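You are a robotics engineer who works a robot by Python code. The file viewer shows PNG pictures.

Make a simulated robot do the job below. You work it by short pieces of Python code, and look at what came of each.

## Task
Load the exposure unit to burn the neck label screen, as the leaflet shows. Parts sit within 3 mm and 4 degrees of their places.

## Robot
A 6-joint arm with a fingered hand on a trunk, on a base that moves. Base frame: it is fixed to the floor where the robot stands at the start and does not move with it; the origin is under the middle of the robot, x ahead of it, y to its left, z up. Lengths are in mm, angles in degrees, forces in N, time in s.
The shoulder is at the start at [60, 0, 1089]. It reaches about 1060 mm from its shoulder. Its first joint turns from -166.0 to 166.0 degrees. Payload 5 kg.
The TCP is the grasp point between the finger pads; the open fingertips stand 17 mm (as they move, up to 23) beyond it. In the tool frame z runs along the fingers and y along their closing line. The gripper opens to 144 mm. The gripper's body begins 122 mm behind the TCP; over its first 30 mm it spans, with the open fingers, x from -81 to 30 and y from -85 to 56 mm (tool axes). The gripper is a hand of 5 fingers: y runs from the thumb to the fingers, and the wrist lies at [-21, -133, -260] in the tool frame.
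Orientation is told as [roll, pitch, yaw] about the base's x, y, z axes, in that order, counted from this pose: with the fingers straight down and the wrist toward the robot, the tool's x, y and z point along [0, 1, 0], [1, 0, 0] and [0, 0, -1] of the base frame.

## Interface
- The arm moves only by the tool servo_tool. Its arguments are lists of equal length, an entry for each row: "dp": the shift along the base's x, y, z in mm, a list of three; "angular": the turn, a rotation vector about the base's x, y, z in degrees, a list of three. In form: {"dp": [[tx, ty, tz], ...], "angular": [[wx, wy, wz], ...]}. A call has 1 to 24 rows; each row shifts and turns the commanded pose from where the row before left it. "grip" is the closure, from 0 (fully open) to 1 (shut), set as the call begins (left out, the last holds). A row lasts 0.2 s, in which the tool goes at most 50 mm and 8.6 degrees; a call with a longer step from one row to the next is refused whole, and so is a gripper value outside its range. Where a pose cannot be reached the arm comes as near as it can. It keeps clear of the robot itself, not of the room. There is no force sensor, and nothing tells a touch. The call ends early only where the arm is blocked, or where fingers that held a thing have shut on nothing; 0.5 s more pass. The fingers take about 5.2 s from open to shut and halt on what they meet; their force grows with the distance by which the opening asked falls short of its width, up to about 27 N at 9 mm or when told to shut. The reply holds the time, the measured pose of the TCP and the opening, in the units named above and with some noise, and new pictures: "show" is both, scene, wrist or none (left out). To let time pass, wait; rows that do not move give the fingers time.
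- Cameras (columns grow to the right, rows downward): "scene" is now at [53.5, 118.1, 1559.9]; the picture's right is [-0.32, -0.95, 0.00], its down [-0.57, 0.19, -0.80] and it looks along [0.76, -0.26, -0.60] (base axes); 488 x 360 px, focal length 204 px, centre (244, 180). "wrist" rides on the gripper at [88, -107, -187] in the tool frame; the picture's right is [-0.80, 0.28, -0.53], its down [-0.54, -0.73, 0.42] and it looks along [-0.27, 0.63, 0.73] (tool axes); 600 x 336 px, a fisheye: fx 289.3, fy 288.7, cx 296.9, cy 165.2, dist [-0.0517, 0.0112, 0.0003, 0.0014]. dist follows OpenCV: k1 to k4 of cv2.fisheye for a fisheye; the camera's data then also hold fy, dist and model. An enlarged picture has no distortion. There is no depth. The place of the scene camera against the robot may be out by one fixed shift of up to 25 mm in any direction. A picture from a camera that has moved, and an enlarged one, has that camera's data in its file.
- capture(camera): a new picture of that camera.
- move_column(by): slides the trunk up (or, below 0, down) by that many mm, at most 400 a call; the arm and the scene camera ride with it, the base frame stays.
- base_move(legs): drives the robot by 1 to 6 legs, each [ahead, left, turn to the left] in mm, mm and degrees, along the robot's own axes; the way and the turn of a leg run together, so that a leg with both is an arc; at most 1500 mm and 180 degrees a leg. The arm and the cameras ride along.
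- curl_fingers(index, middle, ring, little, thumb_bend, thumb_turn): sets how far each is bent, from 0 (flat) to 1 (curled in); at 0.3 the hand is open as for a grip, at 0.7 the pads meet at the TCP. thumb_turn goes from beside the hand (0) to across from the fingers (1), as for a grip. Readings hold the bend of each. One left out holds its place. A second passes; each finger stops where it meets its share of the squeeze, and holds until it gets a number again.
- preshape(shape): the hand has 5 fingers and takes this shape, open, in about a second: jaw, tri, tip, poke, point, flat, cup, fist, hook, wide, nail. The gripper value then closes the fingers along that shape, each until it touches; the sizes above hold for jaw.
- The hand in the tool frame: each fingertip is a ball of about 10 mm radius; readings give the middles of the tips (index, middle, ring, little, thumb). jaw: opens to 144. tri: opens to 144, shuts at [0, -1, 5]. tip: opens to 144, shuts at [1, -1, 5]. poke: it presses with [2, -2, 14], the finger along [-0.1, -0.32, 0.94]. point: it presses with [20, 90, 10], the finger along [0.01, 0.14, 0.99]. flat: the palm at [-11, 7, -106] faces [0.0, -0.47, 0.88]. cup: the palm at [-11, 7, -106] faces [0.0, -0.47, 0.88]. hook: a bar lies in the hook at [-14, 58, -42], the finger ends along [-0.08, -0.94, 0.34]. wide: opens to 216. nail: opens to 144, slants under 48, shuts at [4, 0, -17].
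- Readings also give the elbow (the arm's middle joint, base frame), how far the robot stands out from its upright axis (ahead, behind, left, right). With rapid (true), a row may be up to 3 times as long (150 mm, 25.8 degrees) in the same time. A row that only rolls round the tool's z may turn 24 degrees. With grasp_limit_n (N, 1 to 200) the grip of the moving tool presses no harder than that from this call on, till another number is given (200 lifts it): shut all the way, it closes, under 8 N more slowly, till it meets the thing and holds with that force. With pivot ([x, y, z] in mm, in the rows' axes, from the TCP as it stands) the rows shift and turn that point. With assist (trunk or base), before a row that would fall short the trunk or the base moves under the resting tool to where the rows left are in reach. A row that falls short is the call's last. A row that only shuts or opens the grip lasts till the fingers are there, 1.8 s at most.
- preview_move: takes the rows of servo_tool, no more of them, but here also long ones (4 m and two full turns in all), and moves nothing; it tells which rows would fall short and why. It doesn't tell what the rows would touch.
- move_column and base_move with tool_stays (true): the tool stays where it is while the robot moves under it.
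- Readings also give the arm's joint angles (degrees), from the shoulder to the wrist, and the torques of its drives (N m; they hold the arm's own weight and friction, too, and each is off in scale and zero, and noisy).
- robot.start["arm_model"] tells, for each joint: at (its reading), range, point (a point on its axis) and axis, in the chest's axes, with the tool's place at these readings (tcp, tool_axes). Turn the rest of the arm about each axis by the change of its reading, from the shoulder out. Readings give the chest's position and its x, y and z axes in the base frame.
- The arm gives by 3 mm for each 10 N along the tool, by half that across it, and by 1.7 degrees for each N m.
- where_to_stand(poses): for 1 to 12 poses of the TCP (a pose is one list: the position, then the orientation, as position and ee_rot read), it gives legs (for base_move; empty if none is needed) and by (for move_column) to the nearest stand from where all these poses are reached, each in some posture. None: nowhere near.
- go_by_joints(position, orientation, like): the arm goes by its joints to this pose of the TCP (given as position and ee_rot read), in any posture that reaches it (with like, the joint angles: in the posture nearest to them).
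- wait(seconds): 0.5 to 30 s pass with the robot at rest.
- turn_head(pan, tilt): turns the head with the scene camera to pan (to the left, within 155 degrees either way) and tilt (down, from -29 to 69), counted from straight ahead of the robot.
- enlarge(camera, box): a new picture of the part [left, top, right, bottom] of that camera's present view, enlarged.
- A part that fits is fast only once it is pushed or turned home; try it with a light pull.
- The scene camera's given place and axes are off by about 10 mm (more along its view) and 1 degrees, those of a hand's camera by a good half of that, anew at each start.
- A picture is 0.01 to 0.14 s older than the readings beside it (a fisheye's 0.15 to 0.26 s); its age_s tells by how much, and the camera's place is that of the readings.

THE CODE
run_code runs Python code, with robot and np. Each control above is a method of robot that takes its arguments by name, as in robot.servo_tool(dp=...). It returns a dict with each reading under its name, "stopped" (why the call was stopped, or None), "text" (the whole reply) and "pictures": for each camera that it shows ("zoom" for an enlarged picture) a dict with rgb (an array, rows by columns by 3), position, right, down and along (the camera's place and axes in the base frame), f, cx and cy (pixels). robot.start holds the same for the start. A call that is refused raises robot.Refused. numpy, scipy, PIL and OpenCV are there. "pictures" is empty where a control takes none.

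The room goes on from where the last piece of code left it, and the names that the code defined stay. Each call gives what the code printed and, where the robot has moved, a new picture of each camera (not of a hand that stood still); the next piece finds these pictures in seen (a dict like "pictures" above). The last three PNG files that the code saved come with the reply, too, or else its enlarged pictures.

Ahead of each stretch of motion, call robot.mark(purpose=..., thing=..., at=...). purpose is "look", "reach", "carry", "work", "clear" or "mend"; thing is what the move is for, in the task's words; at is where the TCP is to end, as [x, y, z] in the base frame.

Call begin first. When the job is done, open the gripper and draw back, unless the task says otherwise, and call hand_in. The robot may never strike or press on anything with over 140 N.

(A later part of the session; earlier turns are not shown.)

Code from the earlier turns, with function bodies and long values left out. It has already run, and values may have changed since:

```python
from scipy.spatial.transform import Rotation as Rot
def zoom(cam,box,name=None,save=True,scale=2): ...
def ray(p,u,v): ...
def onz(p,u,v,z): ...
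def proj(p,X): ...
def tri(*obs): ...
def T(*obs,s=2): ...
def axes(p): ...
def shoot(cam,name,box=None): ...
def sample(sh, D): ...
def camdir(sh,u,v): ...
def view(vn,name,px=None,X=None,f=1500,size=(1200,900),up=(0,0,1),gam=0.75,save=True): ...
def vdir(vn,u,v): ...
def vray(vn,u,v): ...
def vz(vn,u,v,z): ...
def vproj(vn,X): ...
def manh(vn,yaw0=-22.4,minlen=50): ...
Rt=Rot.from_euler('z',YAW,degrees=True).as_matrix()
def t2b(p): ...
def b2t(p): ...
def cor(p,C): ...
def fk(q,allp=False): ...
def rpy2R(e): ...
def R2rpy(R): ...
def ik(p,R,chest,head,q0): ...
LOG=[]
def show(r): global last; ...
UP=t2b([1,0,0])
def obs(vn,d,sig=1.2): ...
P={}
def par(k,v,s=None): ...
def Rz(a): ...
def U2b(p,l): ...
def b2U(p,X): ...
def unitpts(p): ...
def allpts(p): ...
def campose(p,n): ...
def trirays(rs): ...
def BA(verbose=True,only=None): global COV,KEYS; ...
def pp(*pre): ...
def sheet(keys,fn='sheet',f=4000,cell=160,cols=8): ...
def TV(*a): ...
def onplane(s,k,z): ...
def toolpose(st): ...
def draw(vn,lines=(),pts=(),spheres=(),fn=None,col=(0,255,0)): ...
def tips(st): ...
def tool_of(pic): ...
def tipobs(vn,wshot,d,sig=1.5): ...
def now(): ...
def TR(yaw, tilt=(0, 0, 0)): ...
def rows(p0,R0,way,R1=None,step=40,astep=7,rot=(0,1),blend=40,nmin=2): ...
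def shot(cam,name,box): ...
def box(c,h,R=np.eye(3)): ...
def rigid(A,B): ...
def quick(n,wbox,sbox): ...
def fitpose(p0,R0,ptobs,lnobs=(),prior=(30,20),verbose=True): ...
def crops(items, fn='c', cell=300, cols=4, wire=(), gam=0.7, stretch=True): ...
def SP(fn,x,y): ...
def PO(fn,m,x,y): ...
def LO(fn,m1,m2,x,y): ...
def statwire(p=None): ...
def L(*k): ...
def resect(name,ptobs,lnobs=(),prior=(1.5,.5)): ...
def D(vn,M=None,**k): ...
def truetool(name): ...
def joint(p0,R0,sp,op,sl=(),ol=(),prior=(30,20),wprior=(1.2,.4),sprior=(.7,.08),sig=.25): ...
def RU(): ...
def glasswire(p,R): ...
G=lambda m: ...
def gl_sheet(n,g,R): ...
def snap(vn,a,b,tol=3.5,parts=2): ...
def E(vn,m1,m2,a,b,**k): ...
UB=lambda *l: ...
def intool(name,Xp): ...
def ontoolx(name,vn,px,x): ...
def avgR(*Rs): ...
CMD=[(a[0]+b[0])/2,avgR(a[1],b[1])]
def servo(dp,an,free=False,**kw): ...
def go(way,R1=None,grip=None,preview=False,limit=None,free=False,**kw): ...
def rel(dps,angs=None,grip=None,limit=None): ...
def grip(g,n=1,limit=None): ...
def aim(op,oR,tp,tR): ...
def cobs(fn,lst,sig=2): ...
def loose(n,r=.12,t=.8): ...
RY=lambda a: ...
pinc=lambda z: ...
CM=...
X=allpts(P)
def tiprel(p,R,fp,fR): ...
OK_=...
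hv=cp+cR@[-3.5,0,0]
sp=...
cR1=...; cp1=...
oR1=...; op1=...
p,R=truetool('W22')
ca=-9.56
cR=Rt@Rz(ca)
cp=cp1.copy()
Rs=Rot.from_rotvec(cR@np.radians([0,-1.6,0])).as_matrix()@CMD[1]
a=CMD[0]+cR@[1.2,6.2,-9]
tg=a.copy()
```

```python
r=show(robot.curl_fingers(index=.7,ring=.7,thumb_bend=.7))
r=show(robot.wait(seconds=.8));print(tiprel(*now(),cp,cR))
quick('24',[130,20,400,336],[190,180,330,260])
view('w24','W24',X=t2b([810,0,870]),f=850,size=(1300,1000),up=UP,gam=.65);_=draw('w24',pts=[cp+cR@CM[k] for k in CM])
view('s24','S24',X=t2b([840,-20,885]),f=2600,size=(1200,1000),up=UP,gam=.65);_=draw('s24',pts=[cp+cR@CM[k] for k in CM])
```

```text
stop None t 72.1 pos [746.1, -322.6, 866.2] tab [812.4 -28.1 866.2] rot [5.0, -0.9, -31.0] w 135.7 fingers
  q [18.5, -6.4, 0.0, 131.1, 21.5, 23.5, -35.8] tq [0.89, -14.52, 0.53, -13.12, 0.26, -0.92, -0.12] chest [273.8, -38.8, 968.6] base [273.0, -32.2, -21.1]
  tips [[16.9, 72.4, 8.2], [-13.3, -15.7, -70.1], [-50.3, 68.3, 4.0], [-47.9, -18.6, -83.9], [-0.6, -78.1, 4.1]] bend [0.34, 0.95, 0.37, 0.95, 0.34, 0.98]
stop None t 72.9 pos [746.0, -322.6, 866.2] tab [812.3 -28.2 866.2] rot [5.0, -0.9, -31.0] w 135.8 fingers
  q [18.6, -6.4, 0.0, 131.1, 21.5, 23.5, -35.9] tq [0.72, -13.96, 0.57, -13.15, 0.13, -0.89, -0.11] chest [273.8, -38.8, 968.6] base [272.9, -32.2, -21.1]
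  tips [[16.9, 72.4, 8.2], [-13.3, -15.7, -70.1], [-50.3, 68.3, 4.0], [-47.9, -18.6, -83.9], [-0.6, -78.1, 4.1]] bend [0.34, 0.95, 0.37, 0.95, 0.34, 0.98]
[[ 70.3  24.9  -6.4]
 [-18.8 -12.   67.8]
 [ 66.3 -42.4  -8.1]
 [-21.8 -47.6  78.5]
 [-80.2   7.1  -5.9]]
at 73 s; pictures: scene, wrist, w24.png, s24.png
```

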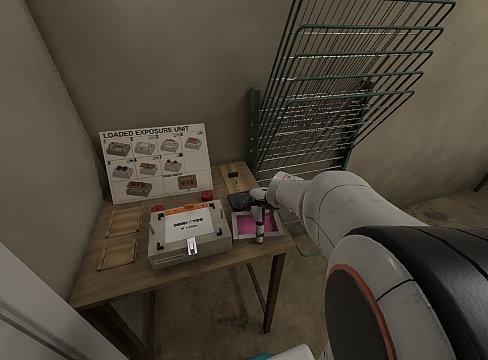

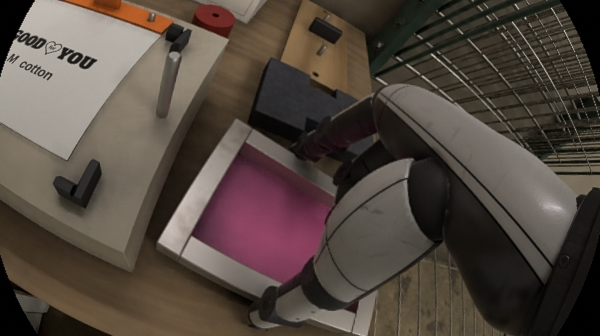

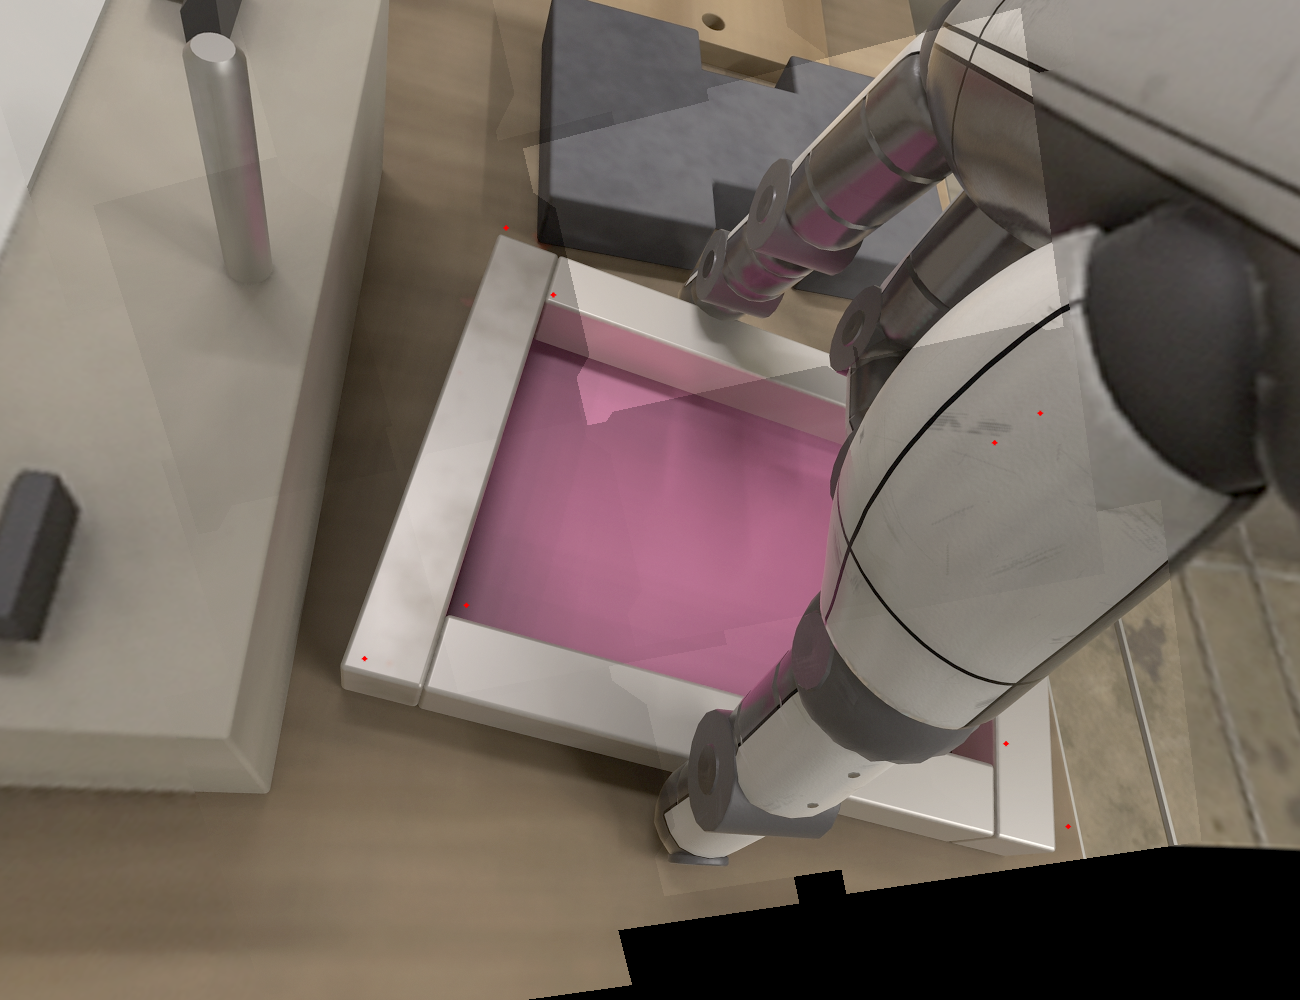

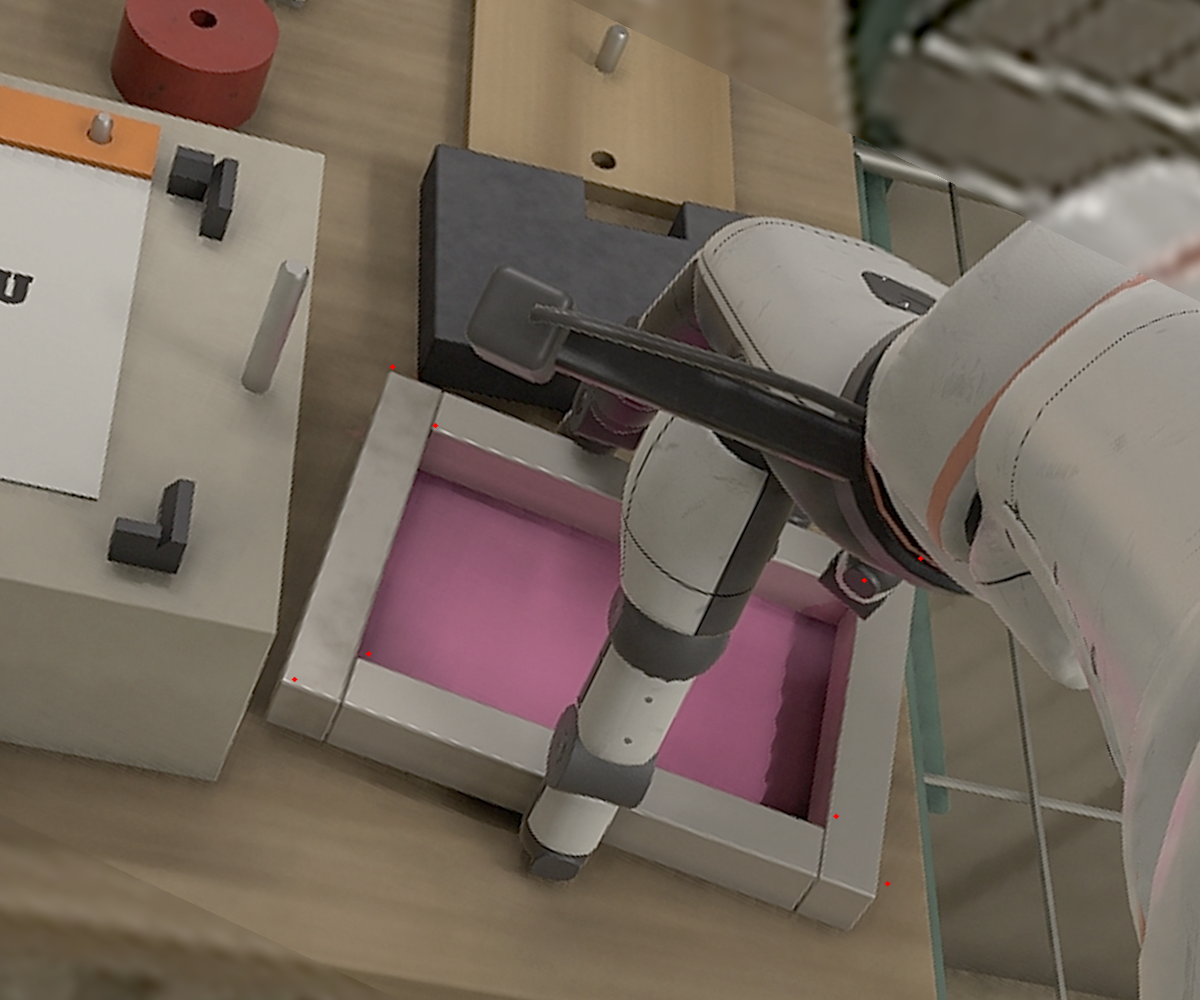

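```python
robot.mark(purpose='carry',thing='neck label screen into the corner guides',at=UB(4,4,20).tolist())
go([CMD[0]+[0,0,16]],step=4)
quick('25',[130,20,400,336],[190,180,330,260])
view('w25','W25',X=t2b([810,0,885]),f=850,size=(1300,1000),up=UP,gam=.65)
view('s25','S25',X=t2b([840,-20,885]),f=2600,size=(1200,1000),up=UP,gam=.65)
```

```text
stop None t 74.6 pos [744.5, -322.9, 881.9] tab [811.  -29.  881.9] rot [4.7, -0.3, -30.9] w 135.5 fingers
  q [18.7, -7.4, 0.0, 129.6, 17.2, 26.7, -33.2] tq [0.71, -16.58, 0.66, -16.55, 0.56, -1.49, 0.08] chest [273.9, -38.9, 968.6] base [272.9, -32.2, -21.1]
  tips [[16.0, 71.4, 7.1], [-13.3, -15.7, -70.1], [-50.8, 66.1, 3.0], [-47.9, -18.6, -83.9], [-0.6, -78.1, 4.1]] bend [0.34, 0.95, 0.38, 0.95, 0.34, 0.98]
  cmd [811.17 -28.66 882.3 ] read-cmd [-0.18 -0.32 -0.4 ] cam-cmd [-0.24 -0.38 -0.46] rot [0.04 0.07 0.01]
at 75 s; pictures: scene, wrist, w25.png, s25.png
```

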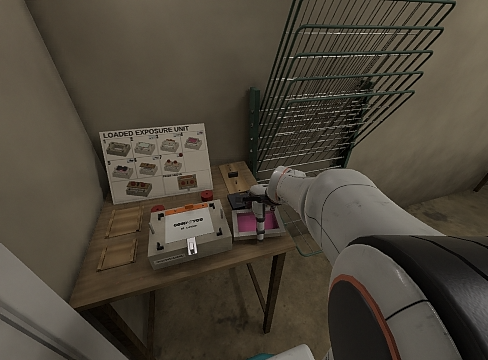

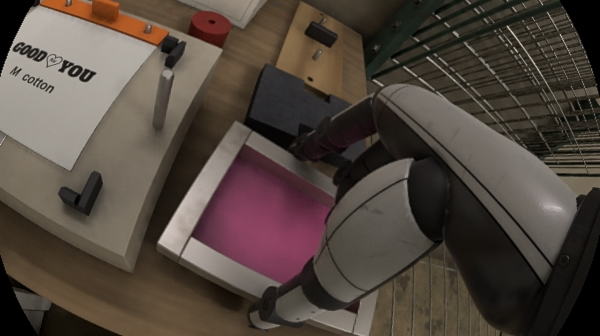

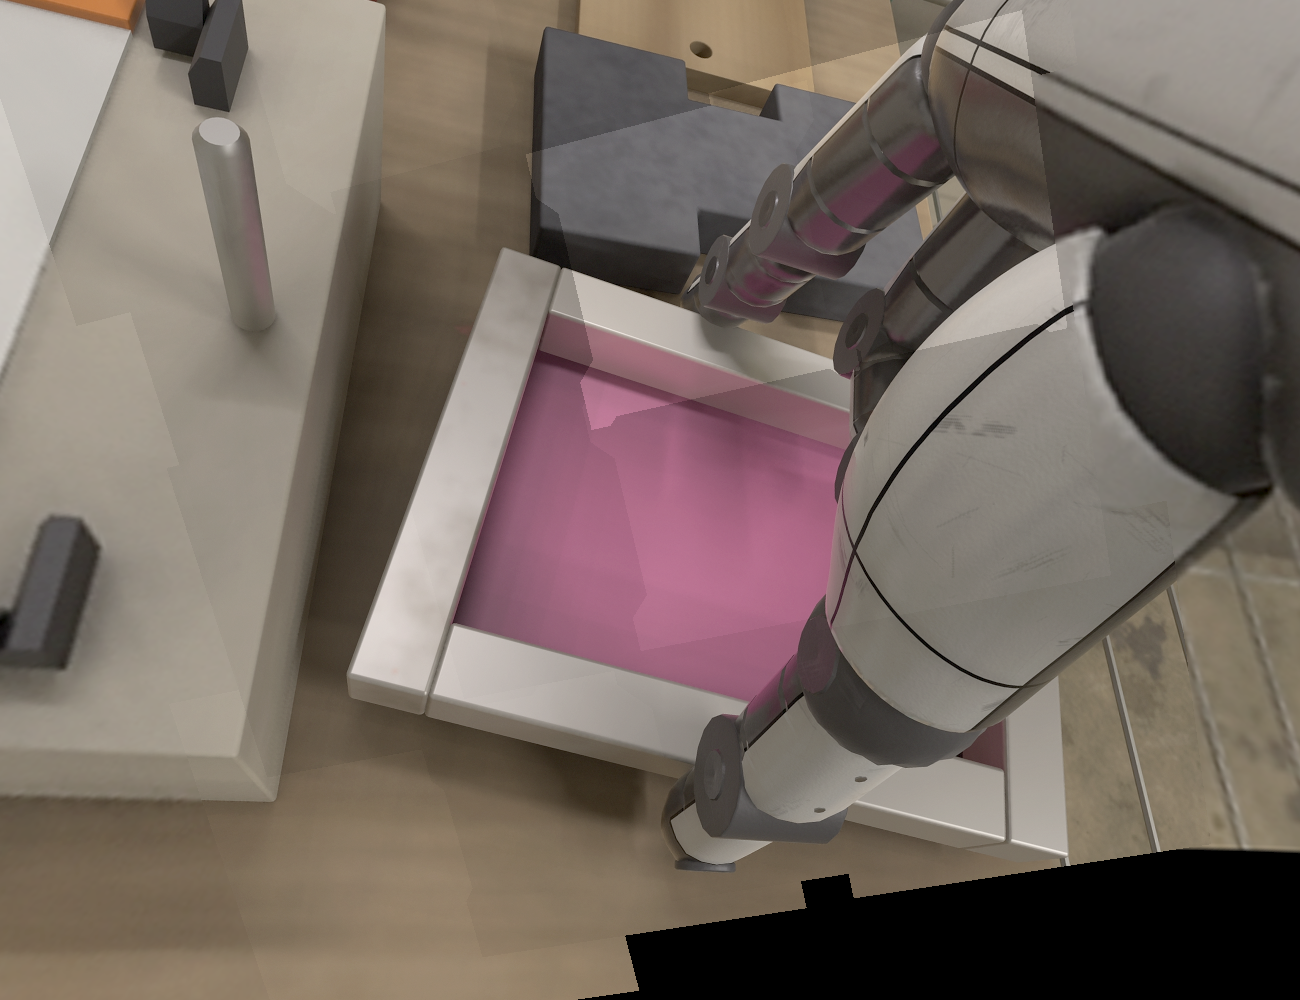

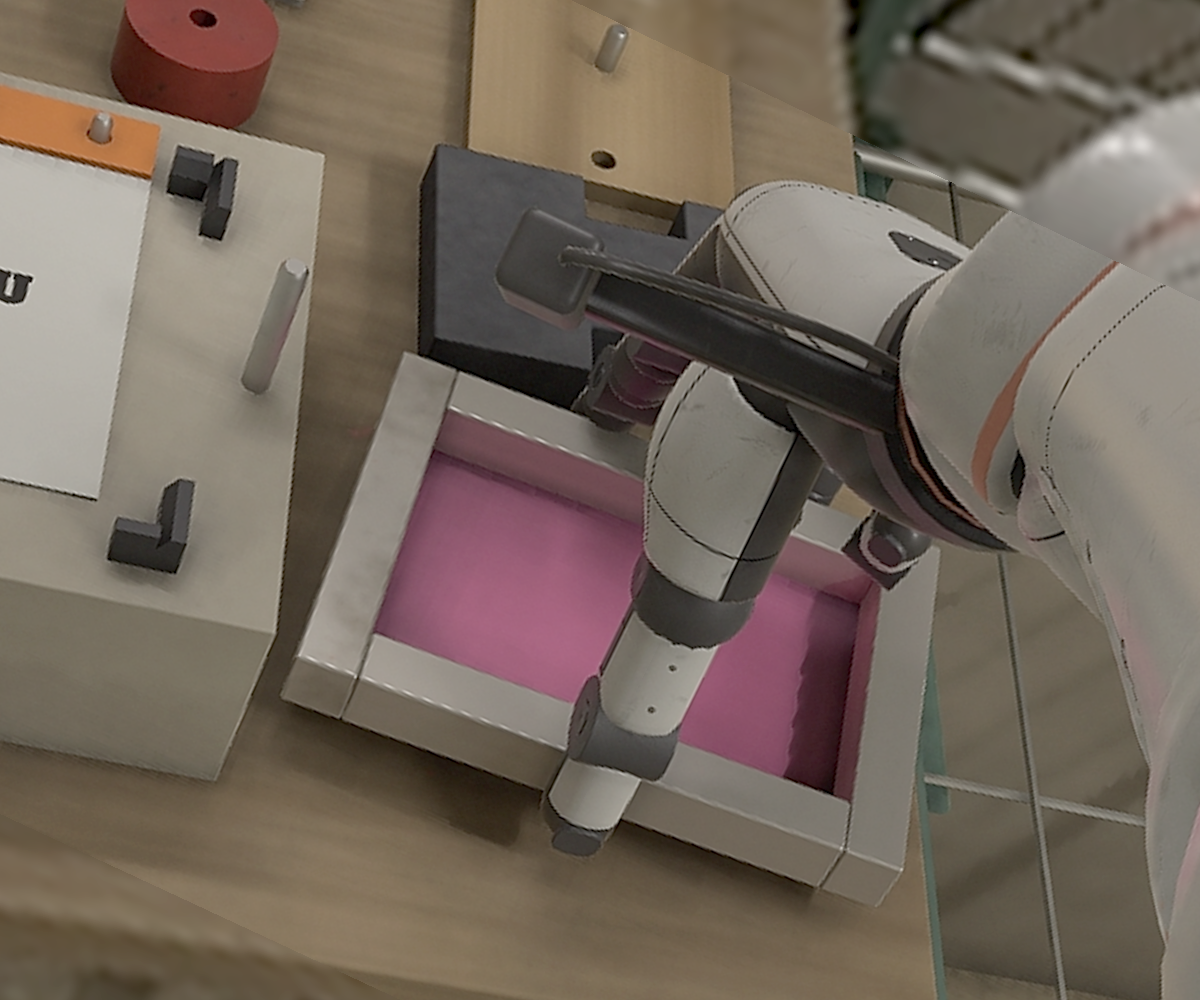

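```python
sp=D('w25',uFR=(238,757),uFRb=(275,802),uBR=(385,5),dowR=(220,131),bh1=(701,49.5))+D('s25',uFR=(277,634),uFRb=(218,780),dowR=(296,267),uBR=(326,155),WR=(203,18),bp1=(620,31),bh1=(603,159))
cp2,cR2=joint(cp+[0,0,14],cR,sp,D('w25',CM,cFL=(348,675),cBL=(503,247),ciFL=(454,624),ciBL=(551,310),cFR=(1068,854))+D('s25',CM,cFL=(296,655),cBL=(405,351),ciFL=(375,632),ciBL=(449,406),cFR=(903,871),ciFR=(851,801)),wprior=(1.2,.4),prior=(20,10))
p,R=truetool('W25');print(b2t(p),R2rpy(R));print(tiprel(p,R,cp2,cR2))
c26=UB(0,0,40);pt,Rs=aim(cp2,cR2,c26,RU());print(b2t(pt),R2rpy(Rs))
way=[t2b([813,-31,1008]),t2b([*b2t(pt)[:2],1008]),pt]
dp,an=go(way,Rs,preview=True,step=20,blend=22,rot=(.05,.5))
# clearance of the screen's underside over the dowels along the path
pp_,RR=CMD[0].copy(),CMD[1].copy();rel_p=(cp2-pp_)@RR;rel_R=RR.T@cR2
for d,w in zip(dp,an):
    pp_=pp_+d;RR=Rot.from_rotvec(np.radians(w)).as_matrix()@RR;c=pp_+RR@rel_p;Rc=RR@rel_R
    print(b2U(P,c).round(0),[((X[k]-c)@Rc).round(0) for k in('dowR','dowL')])
```

```text
S25 shift [-1.59  0.03  0.3   0.03 -0.02 -0.01]
W25 shift [-0.18 -0.17 -0.87 -0.11 -0.08 -0.1 ]
pose [807.36 -34.29 881.54] in unit [ -15.34 -238.76  -36.76] rpy [ -1.06   0.84 -11.05] sd [0.26 0.14 0.34 0.22 0.18 0.09]
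 res [0.3 0.1 0.2 0.4 0.1 0.3 0.4 0.2 0.2 0.2 0.5 0.4 0.2 0.7 0.6 0.6 0.3 0.7
 0.3 0.1 0.8 0.2 0.3] []
[810.87 -29.73 881.27] [  4.72  -0.22 -31.04]
[[ 73.7  23.5  -4.2]
 [-13.9 -15.5  68. ]
 [ 70.  -43.5  -7. ]
 [-16.2 -51.4  78.2]
 [-75.4   3.1  -5.8]]
[825.15 210.73 959.21] [  5.76  -1.16 -19.9 ]
23 rows every row is in reach
[ -15. -239.  -33.] [array([-10., 126.,  82.]), array([-53., 346.,  86.])]
[ -15. -239.  -23.] [array([-10., 126.,  72.]), array([-53., 346.,  76.])]
[ -15. -239.   -7.] [array([ -9., 127.,  56.]), array([-50., 347.,  59.])]
[ -14. -240.   13.] [array([ -7., 128.,  36.]), array([-43., 349.,  38.])]
[ -14. -240.   33.] [array([ -4., 129.,  15.]), array([-35., 351.,  18.])]
[ -14. -241.   53.] [array([ -2., 129.,  -5.]), array([-28., 352.,  -3.])]
[ -13. -241.   73.] [array([  1., 129., -25.]), array([-21., 353., -23.])]
[ -12. -229.   88.] [array([  4., 117., -40.]), array([-13., 341., -38.])]
[ -11. -209.   89.] [array([  6.,  97., -41.]), array([ -6., 322., -40.])]
[ -10. -189.   89.] [array([  8.,  77., -42.]), array([  0., 302., -41.])]
[  -9. -169.   89.] [array([  8.,  57., -42.]), array([  6., 281., -42.])]
[  -8. -149.   89.] [array([  8.,  37., -42.]), array([  8., 261., -42.])]
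[  -7. -129.   89.] [array([  7.,  17., -42.]), array([  7., 241., -42.])]
[  -6. -109.   89.] [array([  6.,  -3., -42.]), array([  6., 222., -42.])]
[ -5. -89.  89.] [array([  5., -23., -42.]), array([  5., 202., -42.])]
[ -4. -69.  89.] [array([  4., -43., -42.]), array([  4., 182., -42.])]
[ -3. -49.  89.] [array([  3., -63., -42.]), array([  3., 162., -42.])]
[ -2. -29.  89.] [array([  2., -83., -42.]), array([  2., 142., -42.])]
[ -1. -10.  86.] [array([   1., -102.,  -39.]), array([  1., 122., -39.])]
[-0. -0. 70.] [array([   0., -112.,  -23.]), array([  0., 112., -23.])]
[ 0. -0. 53.] [array([   0., -112.,   -6.]), array([ -0., 112.,  -6.])]
[ 0. -0. 43.] [array([   0., -112.,    4.]), array([ -0., 112.,   4.])]
[ 0. -0. 40.] [array([   0., -112.,    7.]), array([ -0., 112.,   7.])]
at 75 s; pictures: scene, wrist
```

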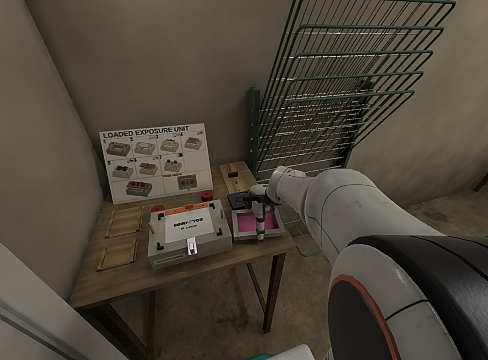

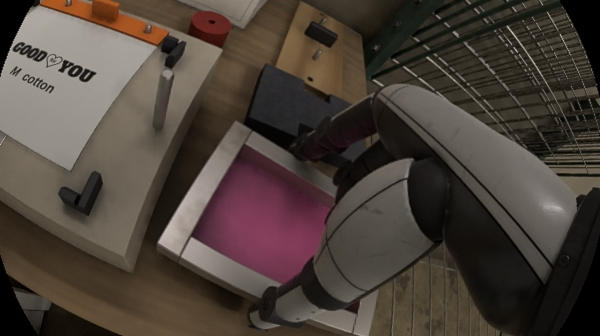

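```python
way=[t2b([813,-31,1004]),t2b([*b2t(pt)[:2],1004]),pt]
go(way,Rs,step=20,blend=22,rot=(.05,.5))
quick('26',[110,20,400,336],[135,185,250,280])
view('w26','W26',X=UB(0,25,25),f=850,size=(1300,1000),up=UP,gam=.65)
view('s26','S26',X=UB(0,0,10),f=2700,size=(1300,1000),up=UP,gam=.65)
```

```text
stop None t 80.1 pos [846.7, -103.8, 957.0] tab [826.2 212.3 957. ] rot [5.9, -1.3, -20.1] w 135.5 fingers
  q [-14.6, -10.3, 0.0, 121.5, -16.5, 35.4, 11.8] tq [-0.29, -16.4, 0.5, -17.08, -0.27, -2.3, 0.05] chest [274.1, -38.4, 968.5] base [272.9, -32.2, -21.1]
  tips [[16.0, 71.4, 7.1], [-13.3, -15.7, -70.1], [-50.8, 66.1, 3.0], [-47.9, -18.6, -83.9], [-0.6, -78.1, 4.1]] bend [0.34, 0.95, 0.38, 0.95, 0.34, 0.98]
  cmd [825.15 210.73 959.21] read-cmd [ 1.05  1.57 -2.21] cam-cmd [-0.79  0.63 -0.46] rot [ 0.25 -0.07 -0.28]
at 80 s; pictures: scene, wrist, w26.png, s26.png
```

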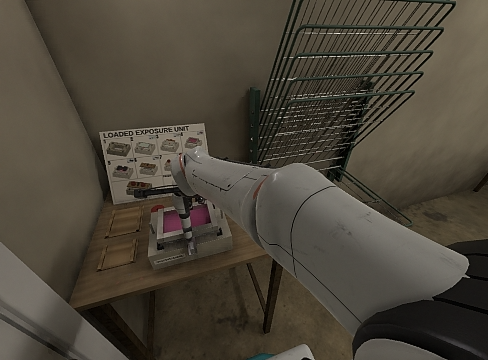

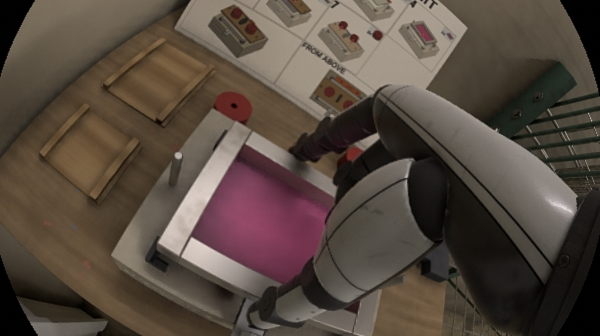

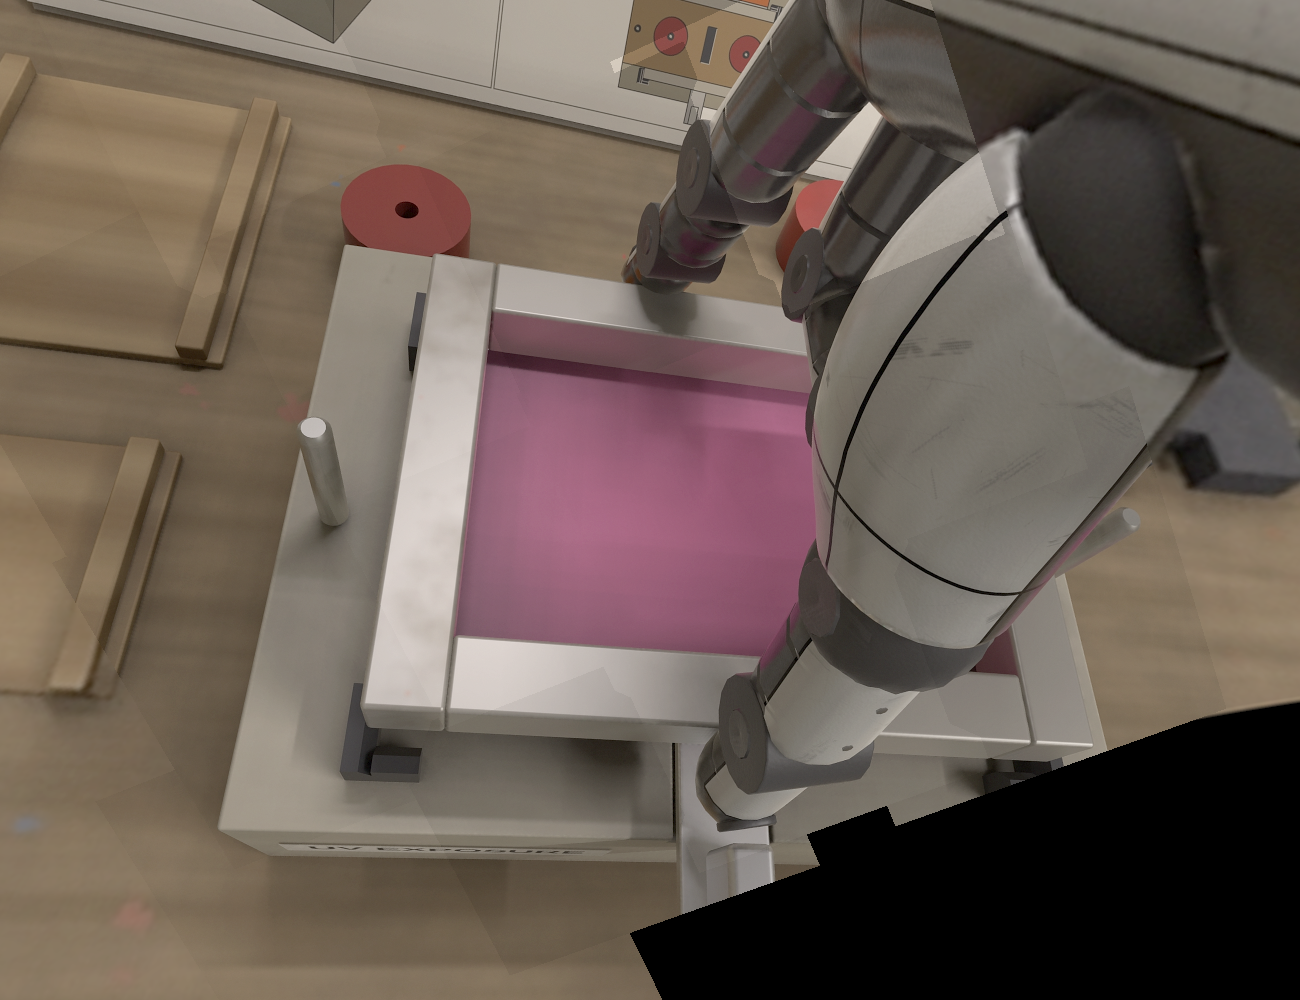

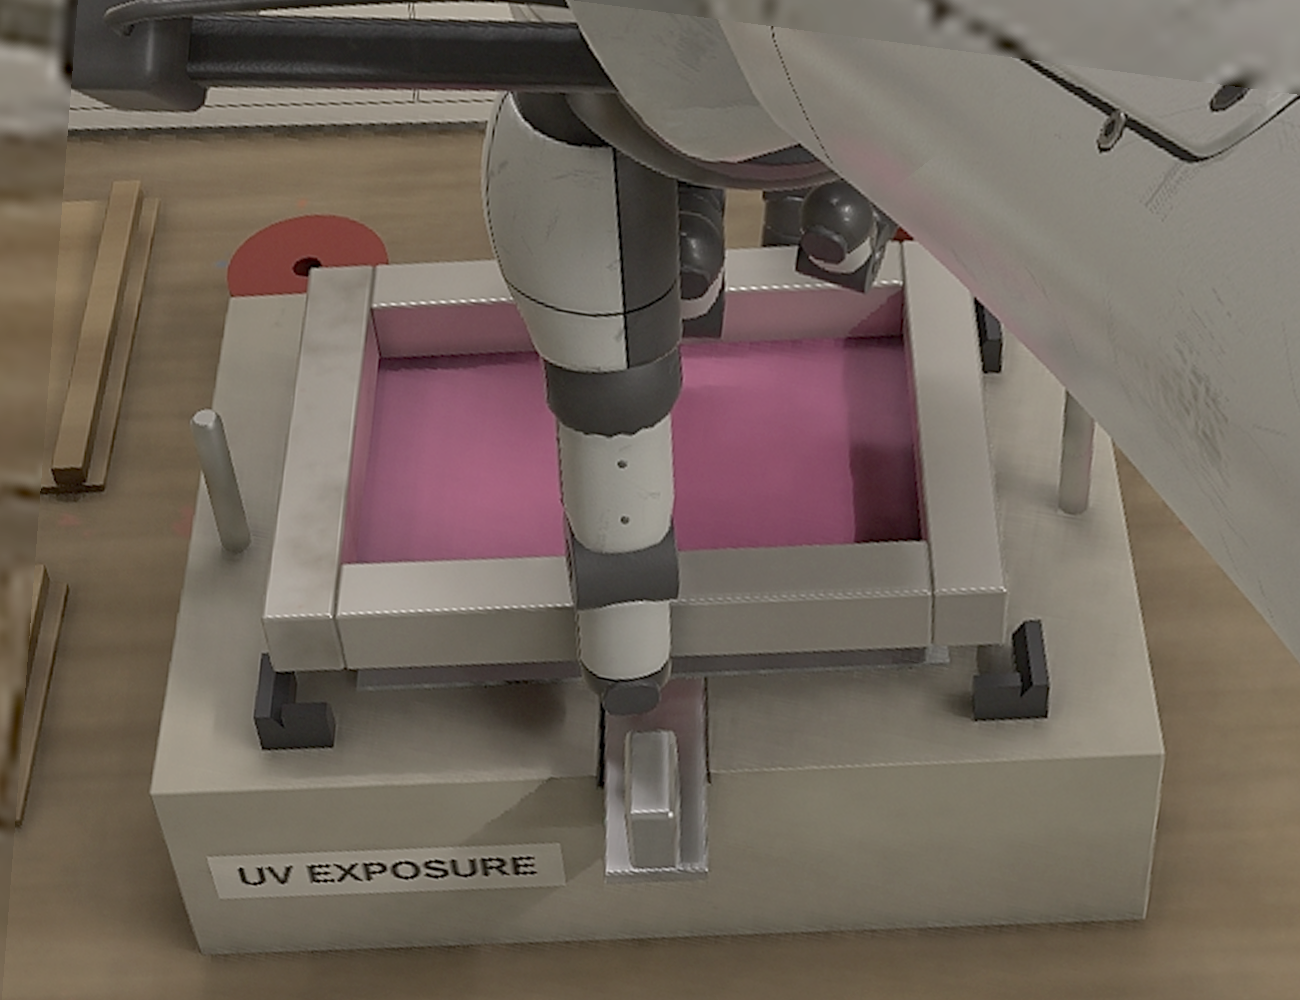

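```python
SU=lambda vn:D(vn,uFL=(151,795),uFR=(1165,753),uBL=(229,296),uFLb=(203,954),uFRb=(1145,917),dowL=(205,417))
sp=D('w26',uFL=(219,828),uBL=(345,245),dowL=(313,427),dowR=(1131,518),WL=(407,209.5),uFLb=(270,856))+SU('s26')
cp3,cR3=joint(c26,RU(),sp,D('w26',CM,cFL=(362,705),cBL=(434,253),ciFL=(457,635),ciBL=(495,309),cFR=(1093,747),ciFR=(1019,675))+D('s26',CM,cFL=(263,617),cBL=(310,267),ciFL=(341,564),ciBL=(373,306),cFR=(1007,590),ciFR=(927,541),ciBR=(903,284)),wprior=(1.2,.4),prior=(20,10))
p,R=truetool('W26');print(b2t(p),R2rpy(R));print(tiprel(p,R,cp3,cR3))
Xp,e=trirays([vray('w26',746,829),vray('s26',631,698)]);print('nail',(Xp-cp3)@cR3,e)
Xp,e=trirays([vray('w26',749,845),vray('s26',650,730)]);print('handle back top',b2U(P,Xp),e)
```

```text
S26 shift [-0.37  0.1   0.62  0.03  0.07 -0.04]
W26 shift [ 0.88  0.99 -0.89 -0.13 -0.16 -0.01]
pose [823.04 206.52 957.71] in unit [ 0.54  2.03 39.42] rpy [ 0.23  0.01 -0.36] sd [0.22 0.13 0.28 0.14 0.14 0.08]
 res [0.2 0.3 0.3 0.7 0.1 0.5 0.2 0.2 0.4 0.3 0.3 0.3 0.2 0.3 0.2 0.8 0.1 0.3
 0.2 0.4 0.4 0.6 0.1 0.2 0.3] []
[825.76 211.88 958.32] [  5.99  -1.33 -20.28]
[[ 73.8  23.8  -3.2]
 [-14.1 -15.3  68.6]
 [ 70.2 -43.2  -6. ]
 [-16.3 -51.2  78.8]
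 [-75.3   3.2  -5.4]]
nail [-85.84   0.95  -9.9 ] [0.2, 0.2]
handle back top [-87.78  -0.26  20.16] [0.3, 0.3]
at 80 s; pictures: none, as the robot has not moved
```

```python
pt,Rs=aim(cp3,cR3,UB(0.2,0,20.6),RU())
go([pt+[0,0,14],pt],Rs,step=3.5,blend=4,rot=(0,.3))
quick('27',[110,20,400,336],[135,195,250,280])
view('w27','W27',X=UB(0,25,15),f=850,size=(1300,1000),up=UP,gam=.65)
view('s27','S27',X=UB(0,0,10),f=2700,size=(1300,1000),up=UP,gam=.65)
```

```text
stop None t 82.0 pos [844.9, -105.6, 942.6] tab [825.2 210.  942.6] rot [5.8, -1.6, -19.6] w 135.5 fingers
  q [-14.2, -9.8, 0.0, 123.5, -15.6, 32.0, 11.9] tq [0.0, -14.71, 0.35, -15.08, -0.28, -1.54, -0.05] chest [274.0, -38.4, 968.6] base [272.9, -32.2, -21.1]
  tips [[16.0, 71.4, 7.1], [-13.3, -15.7, -70.1], [-50.8, 66.1, 3.0], [-47.9, -18.6, -83.9], [-0.6, -78.1, 4.1]] bend [0.34, 0.95, 0.38, 0.95, 0.34, 0.98]
  cmd [824.79 208.71 940.38] read-cmd [0.39 1.25 2.22] cam-cmd [-0.06  0.13  0.26] rot [ 0.29 -0.35 -0.09]
at 82 s; pictures: scene, wrist, w27.png, s27.png
```

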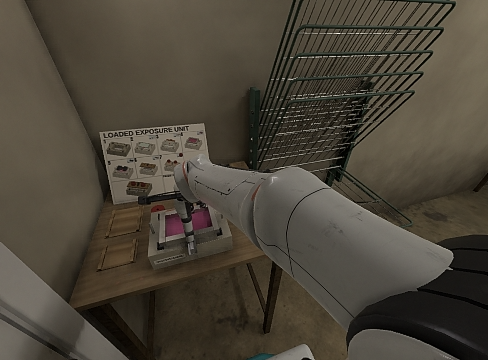

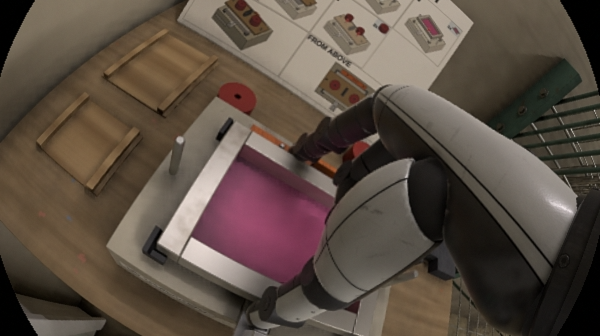

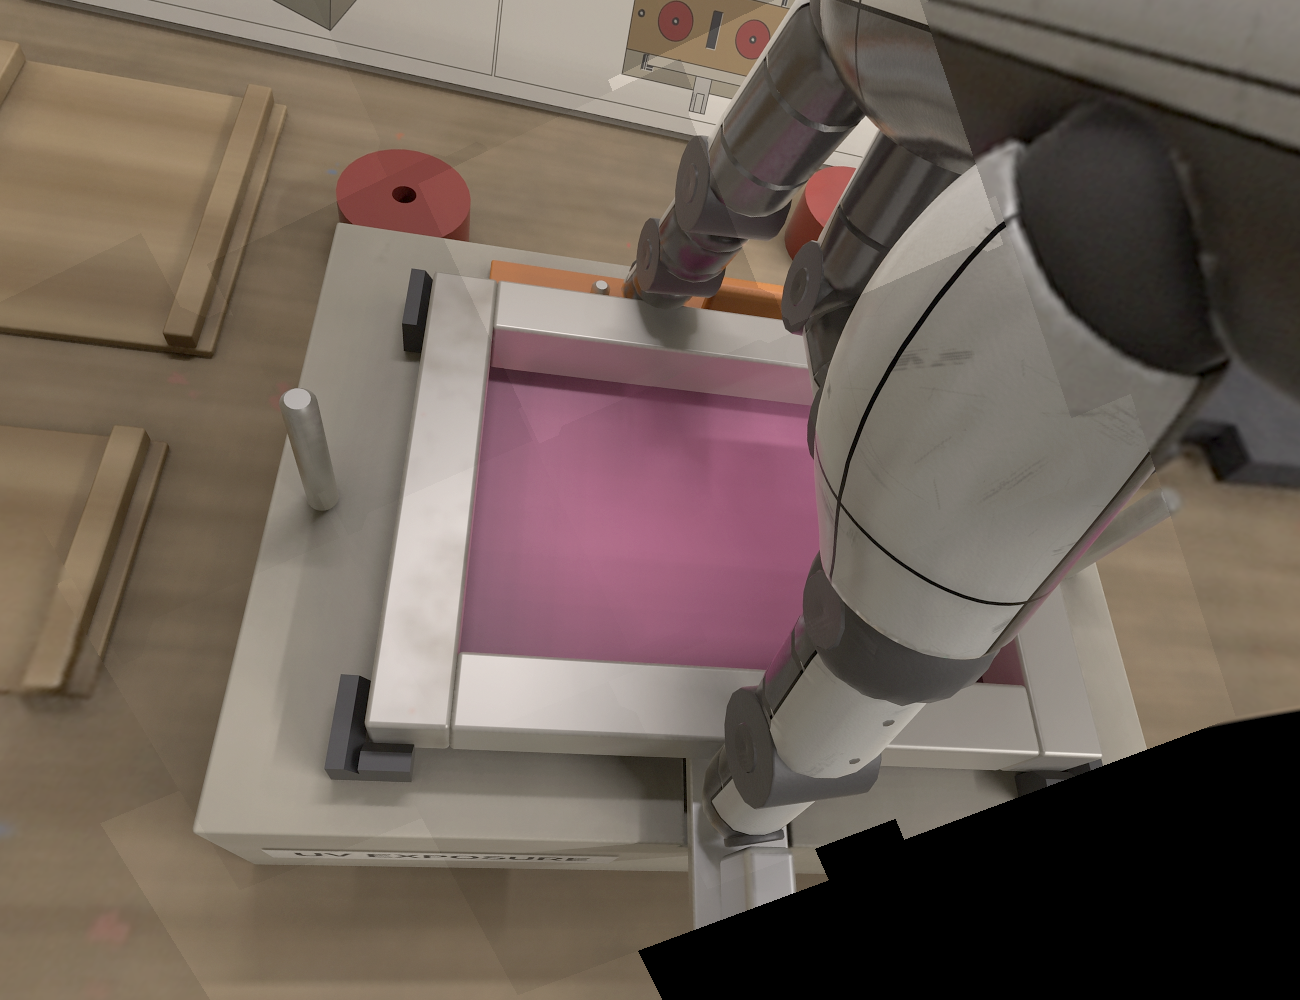

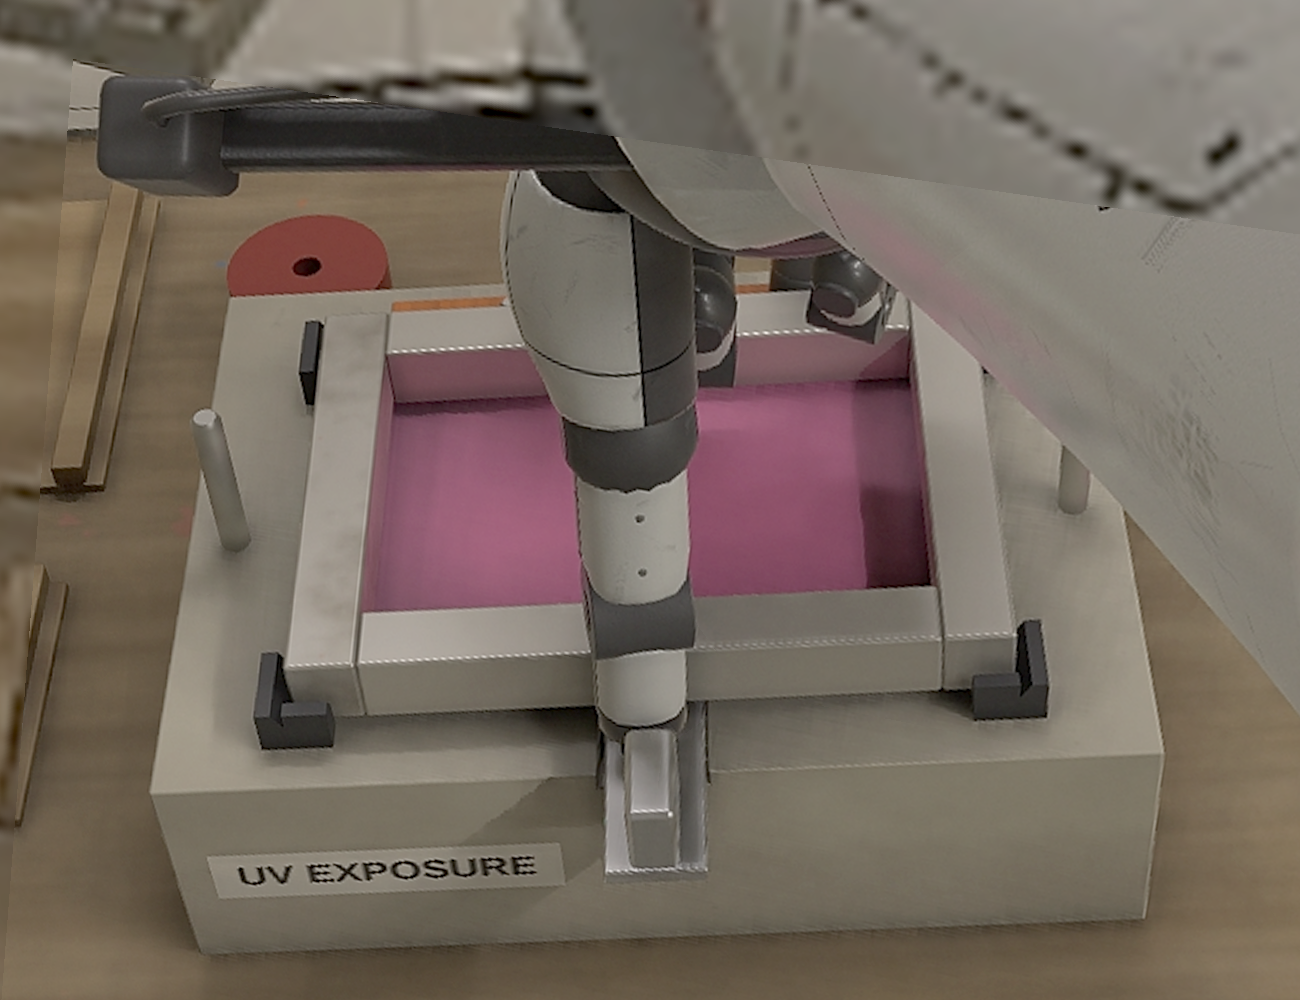

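```python
sp=D('w27',uFL=(194,831),uBL=(338,223),dowL=(297,399),dowR=(1172,498),WL=(404,194.5),uFLb=(253,864),pinL=(601,285))+SU('s27')
cp4,cR4=joint(UB(0,0,21),RU(),sp,D('w27',CM,cFL=(366,721),cBL=(437,273),ciFL=(461,652),ciBL=(497,326),cFR=(1102,756),ciFR=(1027,686))+D('s27',CM,cFL=(286,667),cBL=(327,317),ciFL=(361,613),ciBL=(388,354),cFR=(1015,634),ciFR=(937,586),ciBR=(909,326)),wprior=(1.2,.4),prior=(20,10))
p,R=truetool('W27');print(b2t(p),R2rpy(R));print(tiprel(p,R,UB(0,0,0),RU()))
```

```text
S27 shift [-0.34  0.12  0.6   0.03  0.08 -0.05]
W27 shift [ 0.35  0.76  1.17  0.07 -0.01 -0.11]
pose [822.54 204.2  940.93] in unit [ 0.04 -0.29 22.64] rpy [-0.44 -0.22 -0.08] sd [0.22 0.12 0.27 0.15 0.16 0.08]
 res [0.4 0.1 0.3 0.1 0.1 0.1 0.3 0.3 0.3 0.3 0.3 0.2 0.2 0.4 0.3 0.5 0.8 0.3
 0.4 0.4 0.6 0.3 0.4 0.1 0.4 0.7] []
[825.   209.6  941.76] [  5.87  -1.45 -19.78]
[[ 73.5  23.7  19.9]
 [-14.4 -15.8  91.4]
 [ 70.1 -43.3  17. ]
 [-16.5 -51.7 101.5]
 [-75.4   2.8  17.4]]
at 82 s; pictures: none, as the robot has not moved
```

```python
robot.mark(purpose='clear',thing='neck label screen',at=(CMD[0]+[0,0,60]).tolist())
r=show(robot.curl_fingers(index=.3,ring=.31,thumb_bend=.318));print(tiprel(*now(),UB(0,0,0),RU()))
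quick('28',[190,110,400,336],[135,200,216,260])
view('w28','W28',X=UB(0,25,15),f=850,size=(1300,1000),up=UP,gam=.65)
```

```text
stop None t 83.2 pos [844.7, -106.9, 940.1] tab [825.5 208.7 940.1] rot [5.9, -1.2, -20.0] w 137.3 fingers
  q [-14.2, -9.6, 0.0, 123.4, -15.5, 32.3, 11.9] tq [-0.19, -15.5, 0.37, -15.14, 0.0, -1.52, 0.01] chest [274.1, -38.6, 968.6] base [272.9, -32.2, -21.2]
  tips [[17.3, 71.4, 8.1], [-13.3, -15.7, -70.1], [-51.6, 78.9, 3.4], [-47.9, -18.6, -83.9], [-3.4, -81.3, 2.9]] bend [0.34, 0.95, 0.31, 0.95, 0.34, 0.99]
[[ 74.   23.8  16.2]
 [-13.7 -16.9  89. ]
 [ 83.2 -45.   13.9]
 [-15.9 -52.8  99.1]
 [-78.2  -1.1  16. ]]
at 83 s; pictures: scene, wrist, w28.png
```

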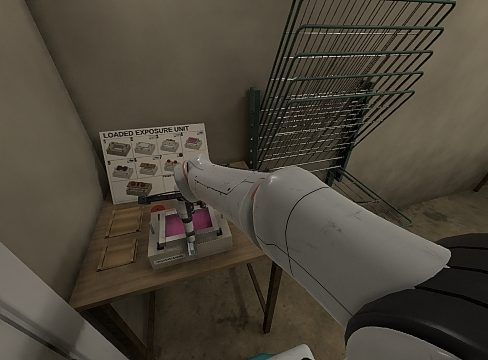

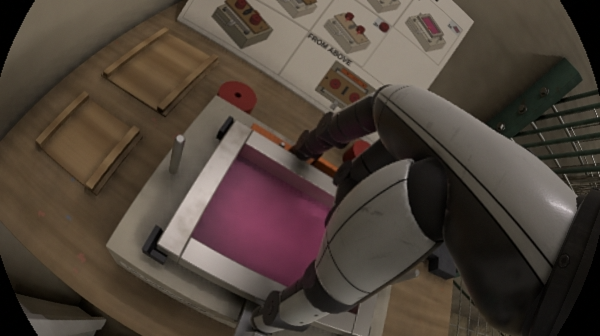

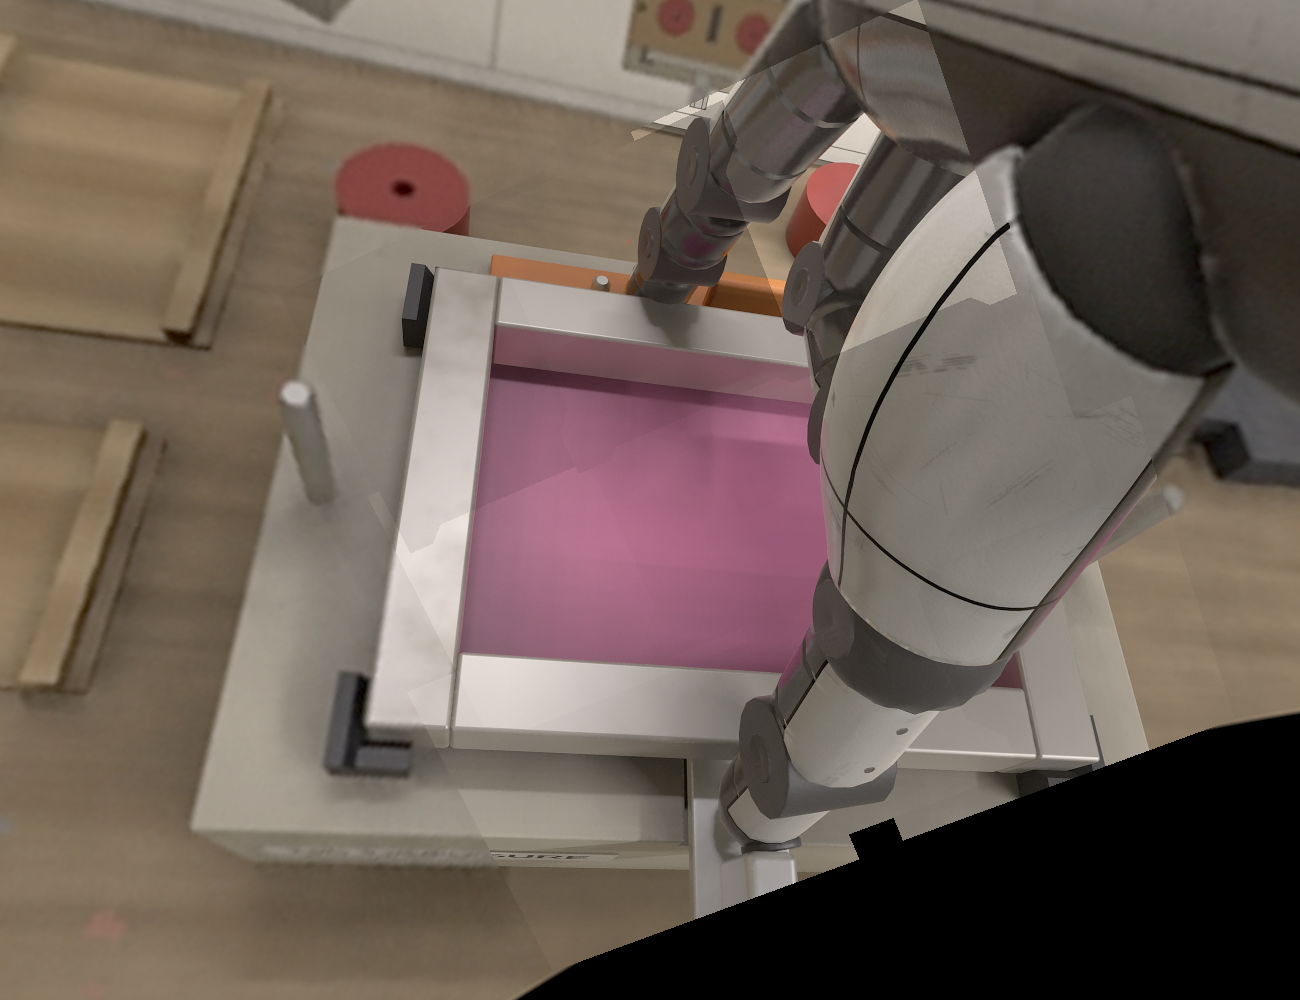

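```python
rel([[1.0,0,.7],[.7,0,2],[.7,0,3],[.6,0,6],[1,0,12],[2,0,18],[2,0,16],[1,0,7]])
quick('29',[110,20,400,336],[135,195,250,280])
view('w29','W29',X=UB(0,15,15),f=1050,size=(1300,1000),up=UP,gam=.65)
view('s29','S29',X=UB(0,0,10),f=2700,size=(1300,1000),up=UP,gam=.65)
```

```text
stop None t 85.4 pos [852.6, -107.5, 1004.3] tab [ 833.   211.  1004.3] rot [5.9, -1.2, -19.6] w 145.1 fingers
  q [-14.0, -10.8, 0.0, 115.3, -16.3, 43.0, 6.4] tq [0.52, -15.29, 0.01, -16.82, -0.12, -2.13, -0.07] chest [274.0, -38.4, 968.6] base [272.9, -32.2, -21.1]
  tips [[9.5, 79.7, 5.7], [-13.3, -15.7, -70.1], [-40.2, 81.1, 1.0], [-47.9, -18.6, -83.9], [-3.2, -79.1, 4.2]] bend [0.3, 0.95, 0.31, 0.95, 0.33, 0.99]
  cmd [ 833.79  208.71 1005.08] read-cmd [-0.74  2.29 -0.78] cam-cmd [ 0.28  1.33 -0.43] rot [ 0.39 -0.01 -0.11]
at 85 s; pictures: scene, wrist, w29.png, s29.png
```

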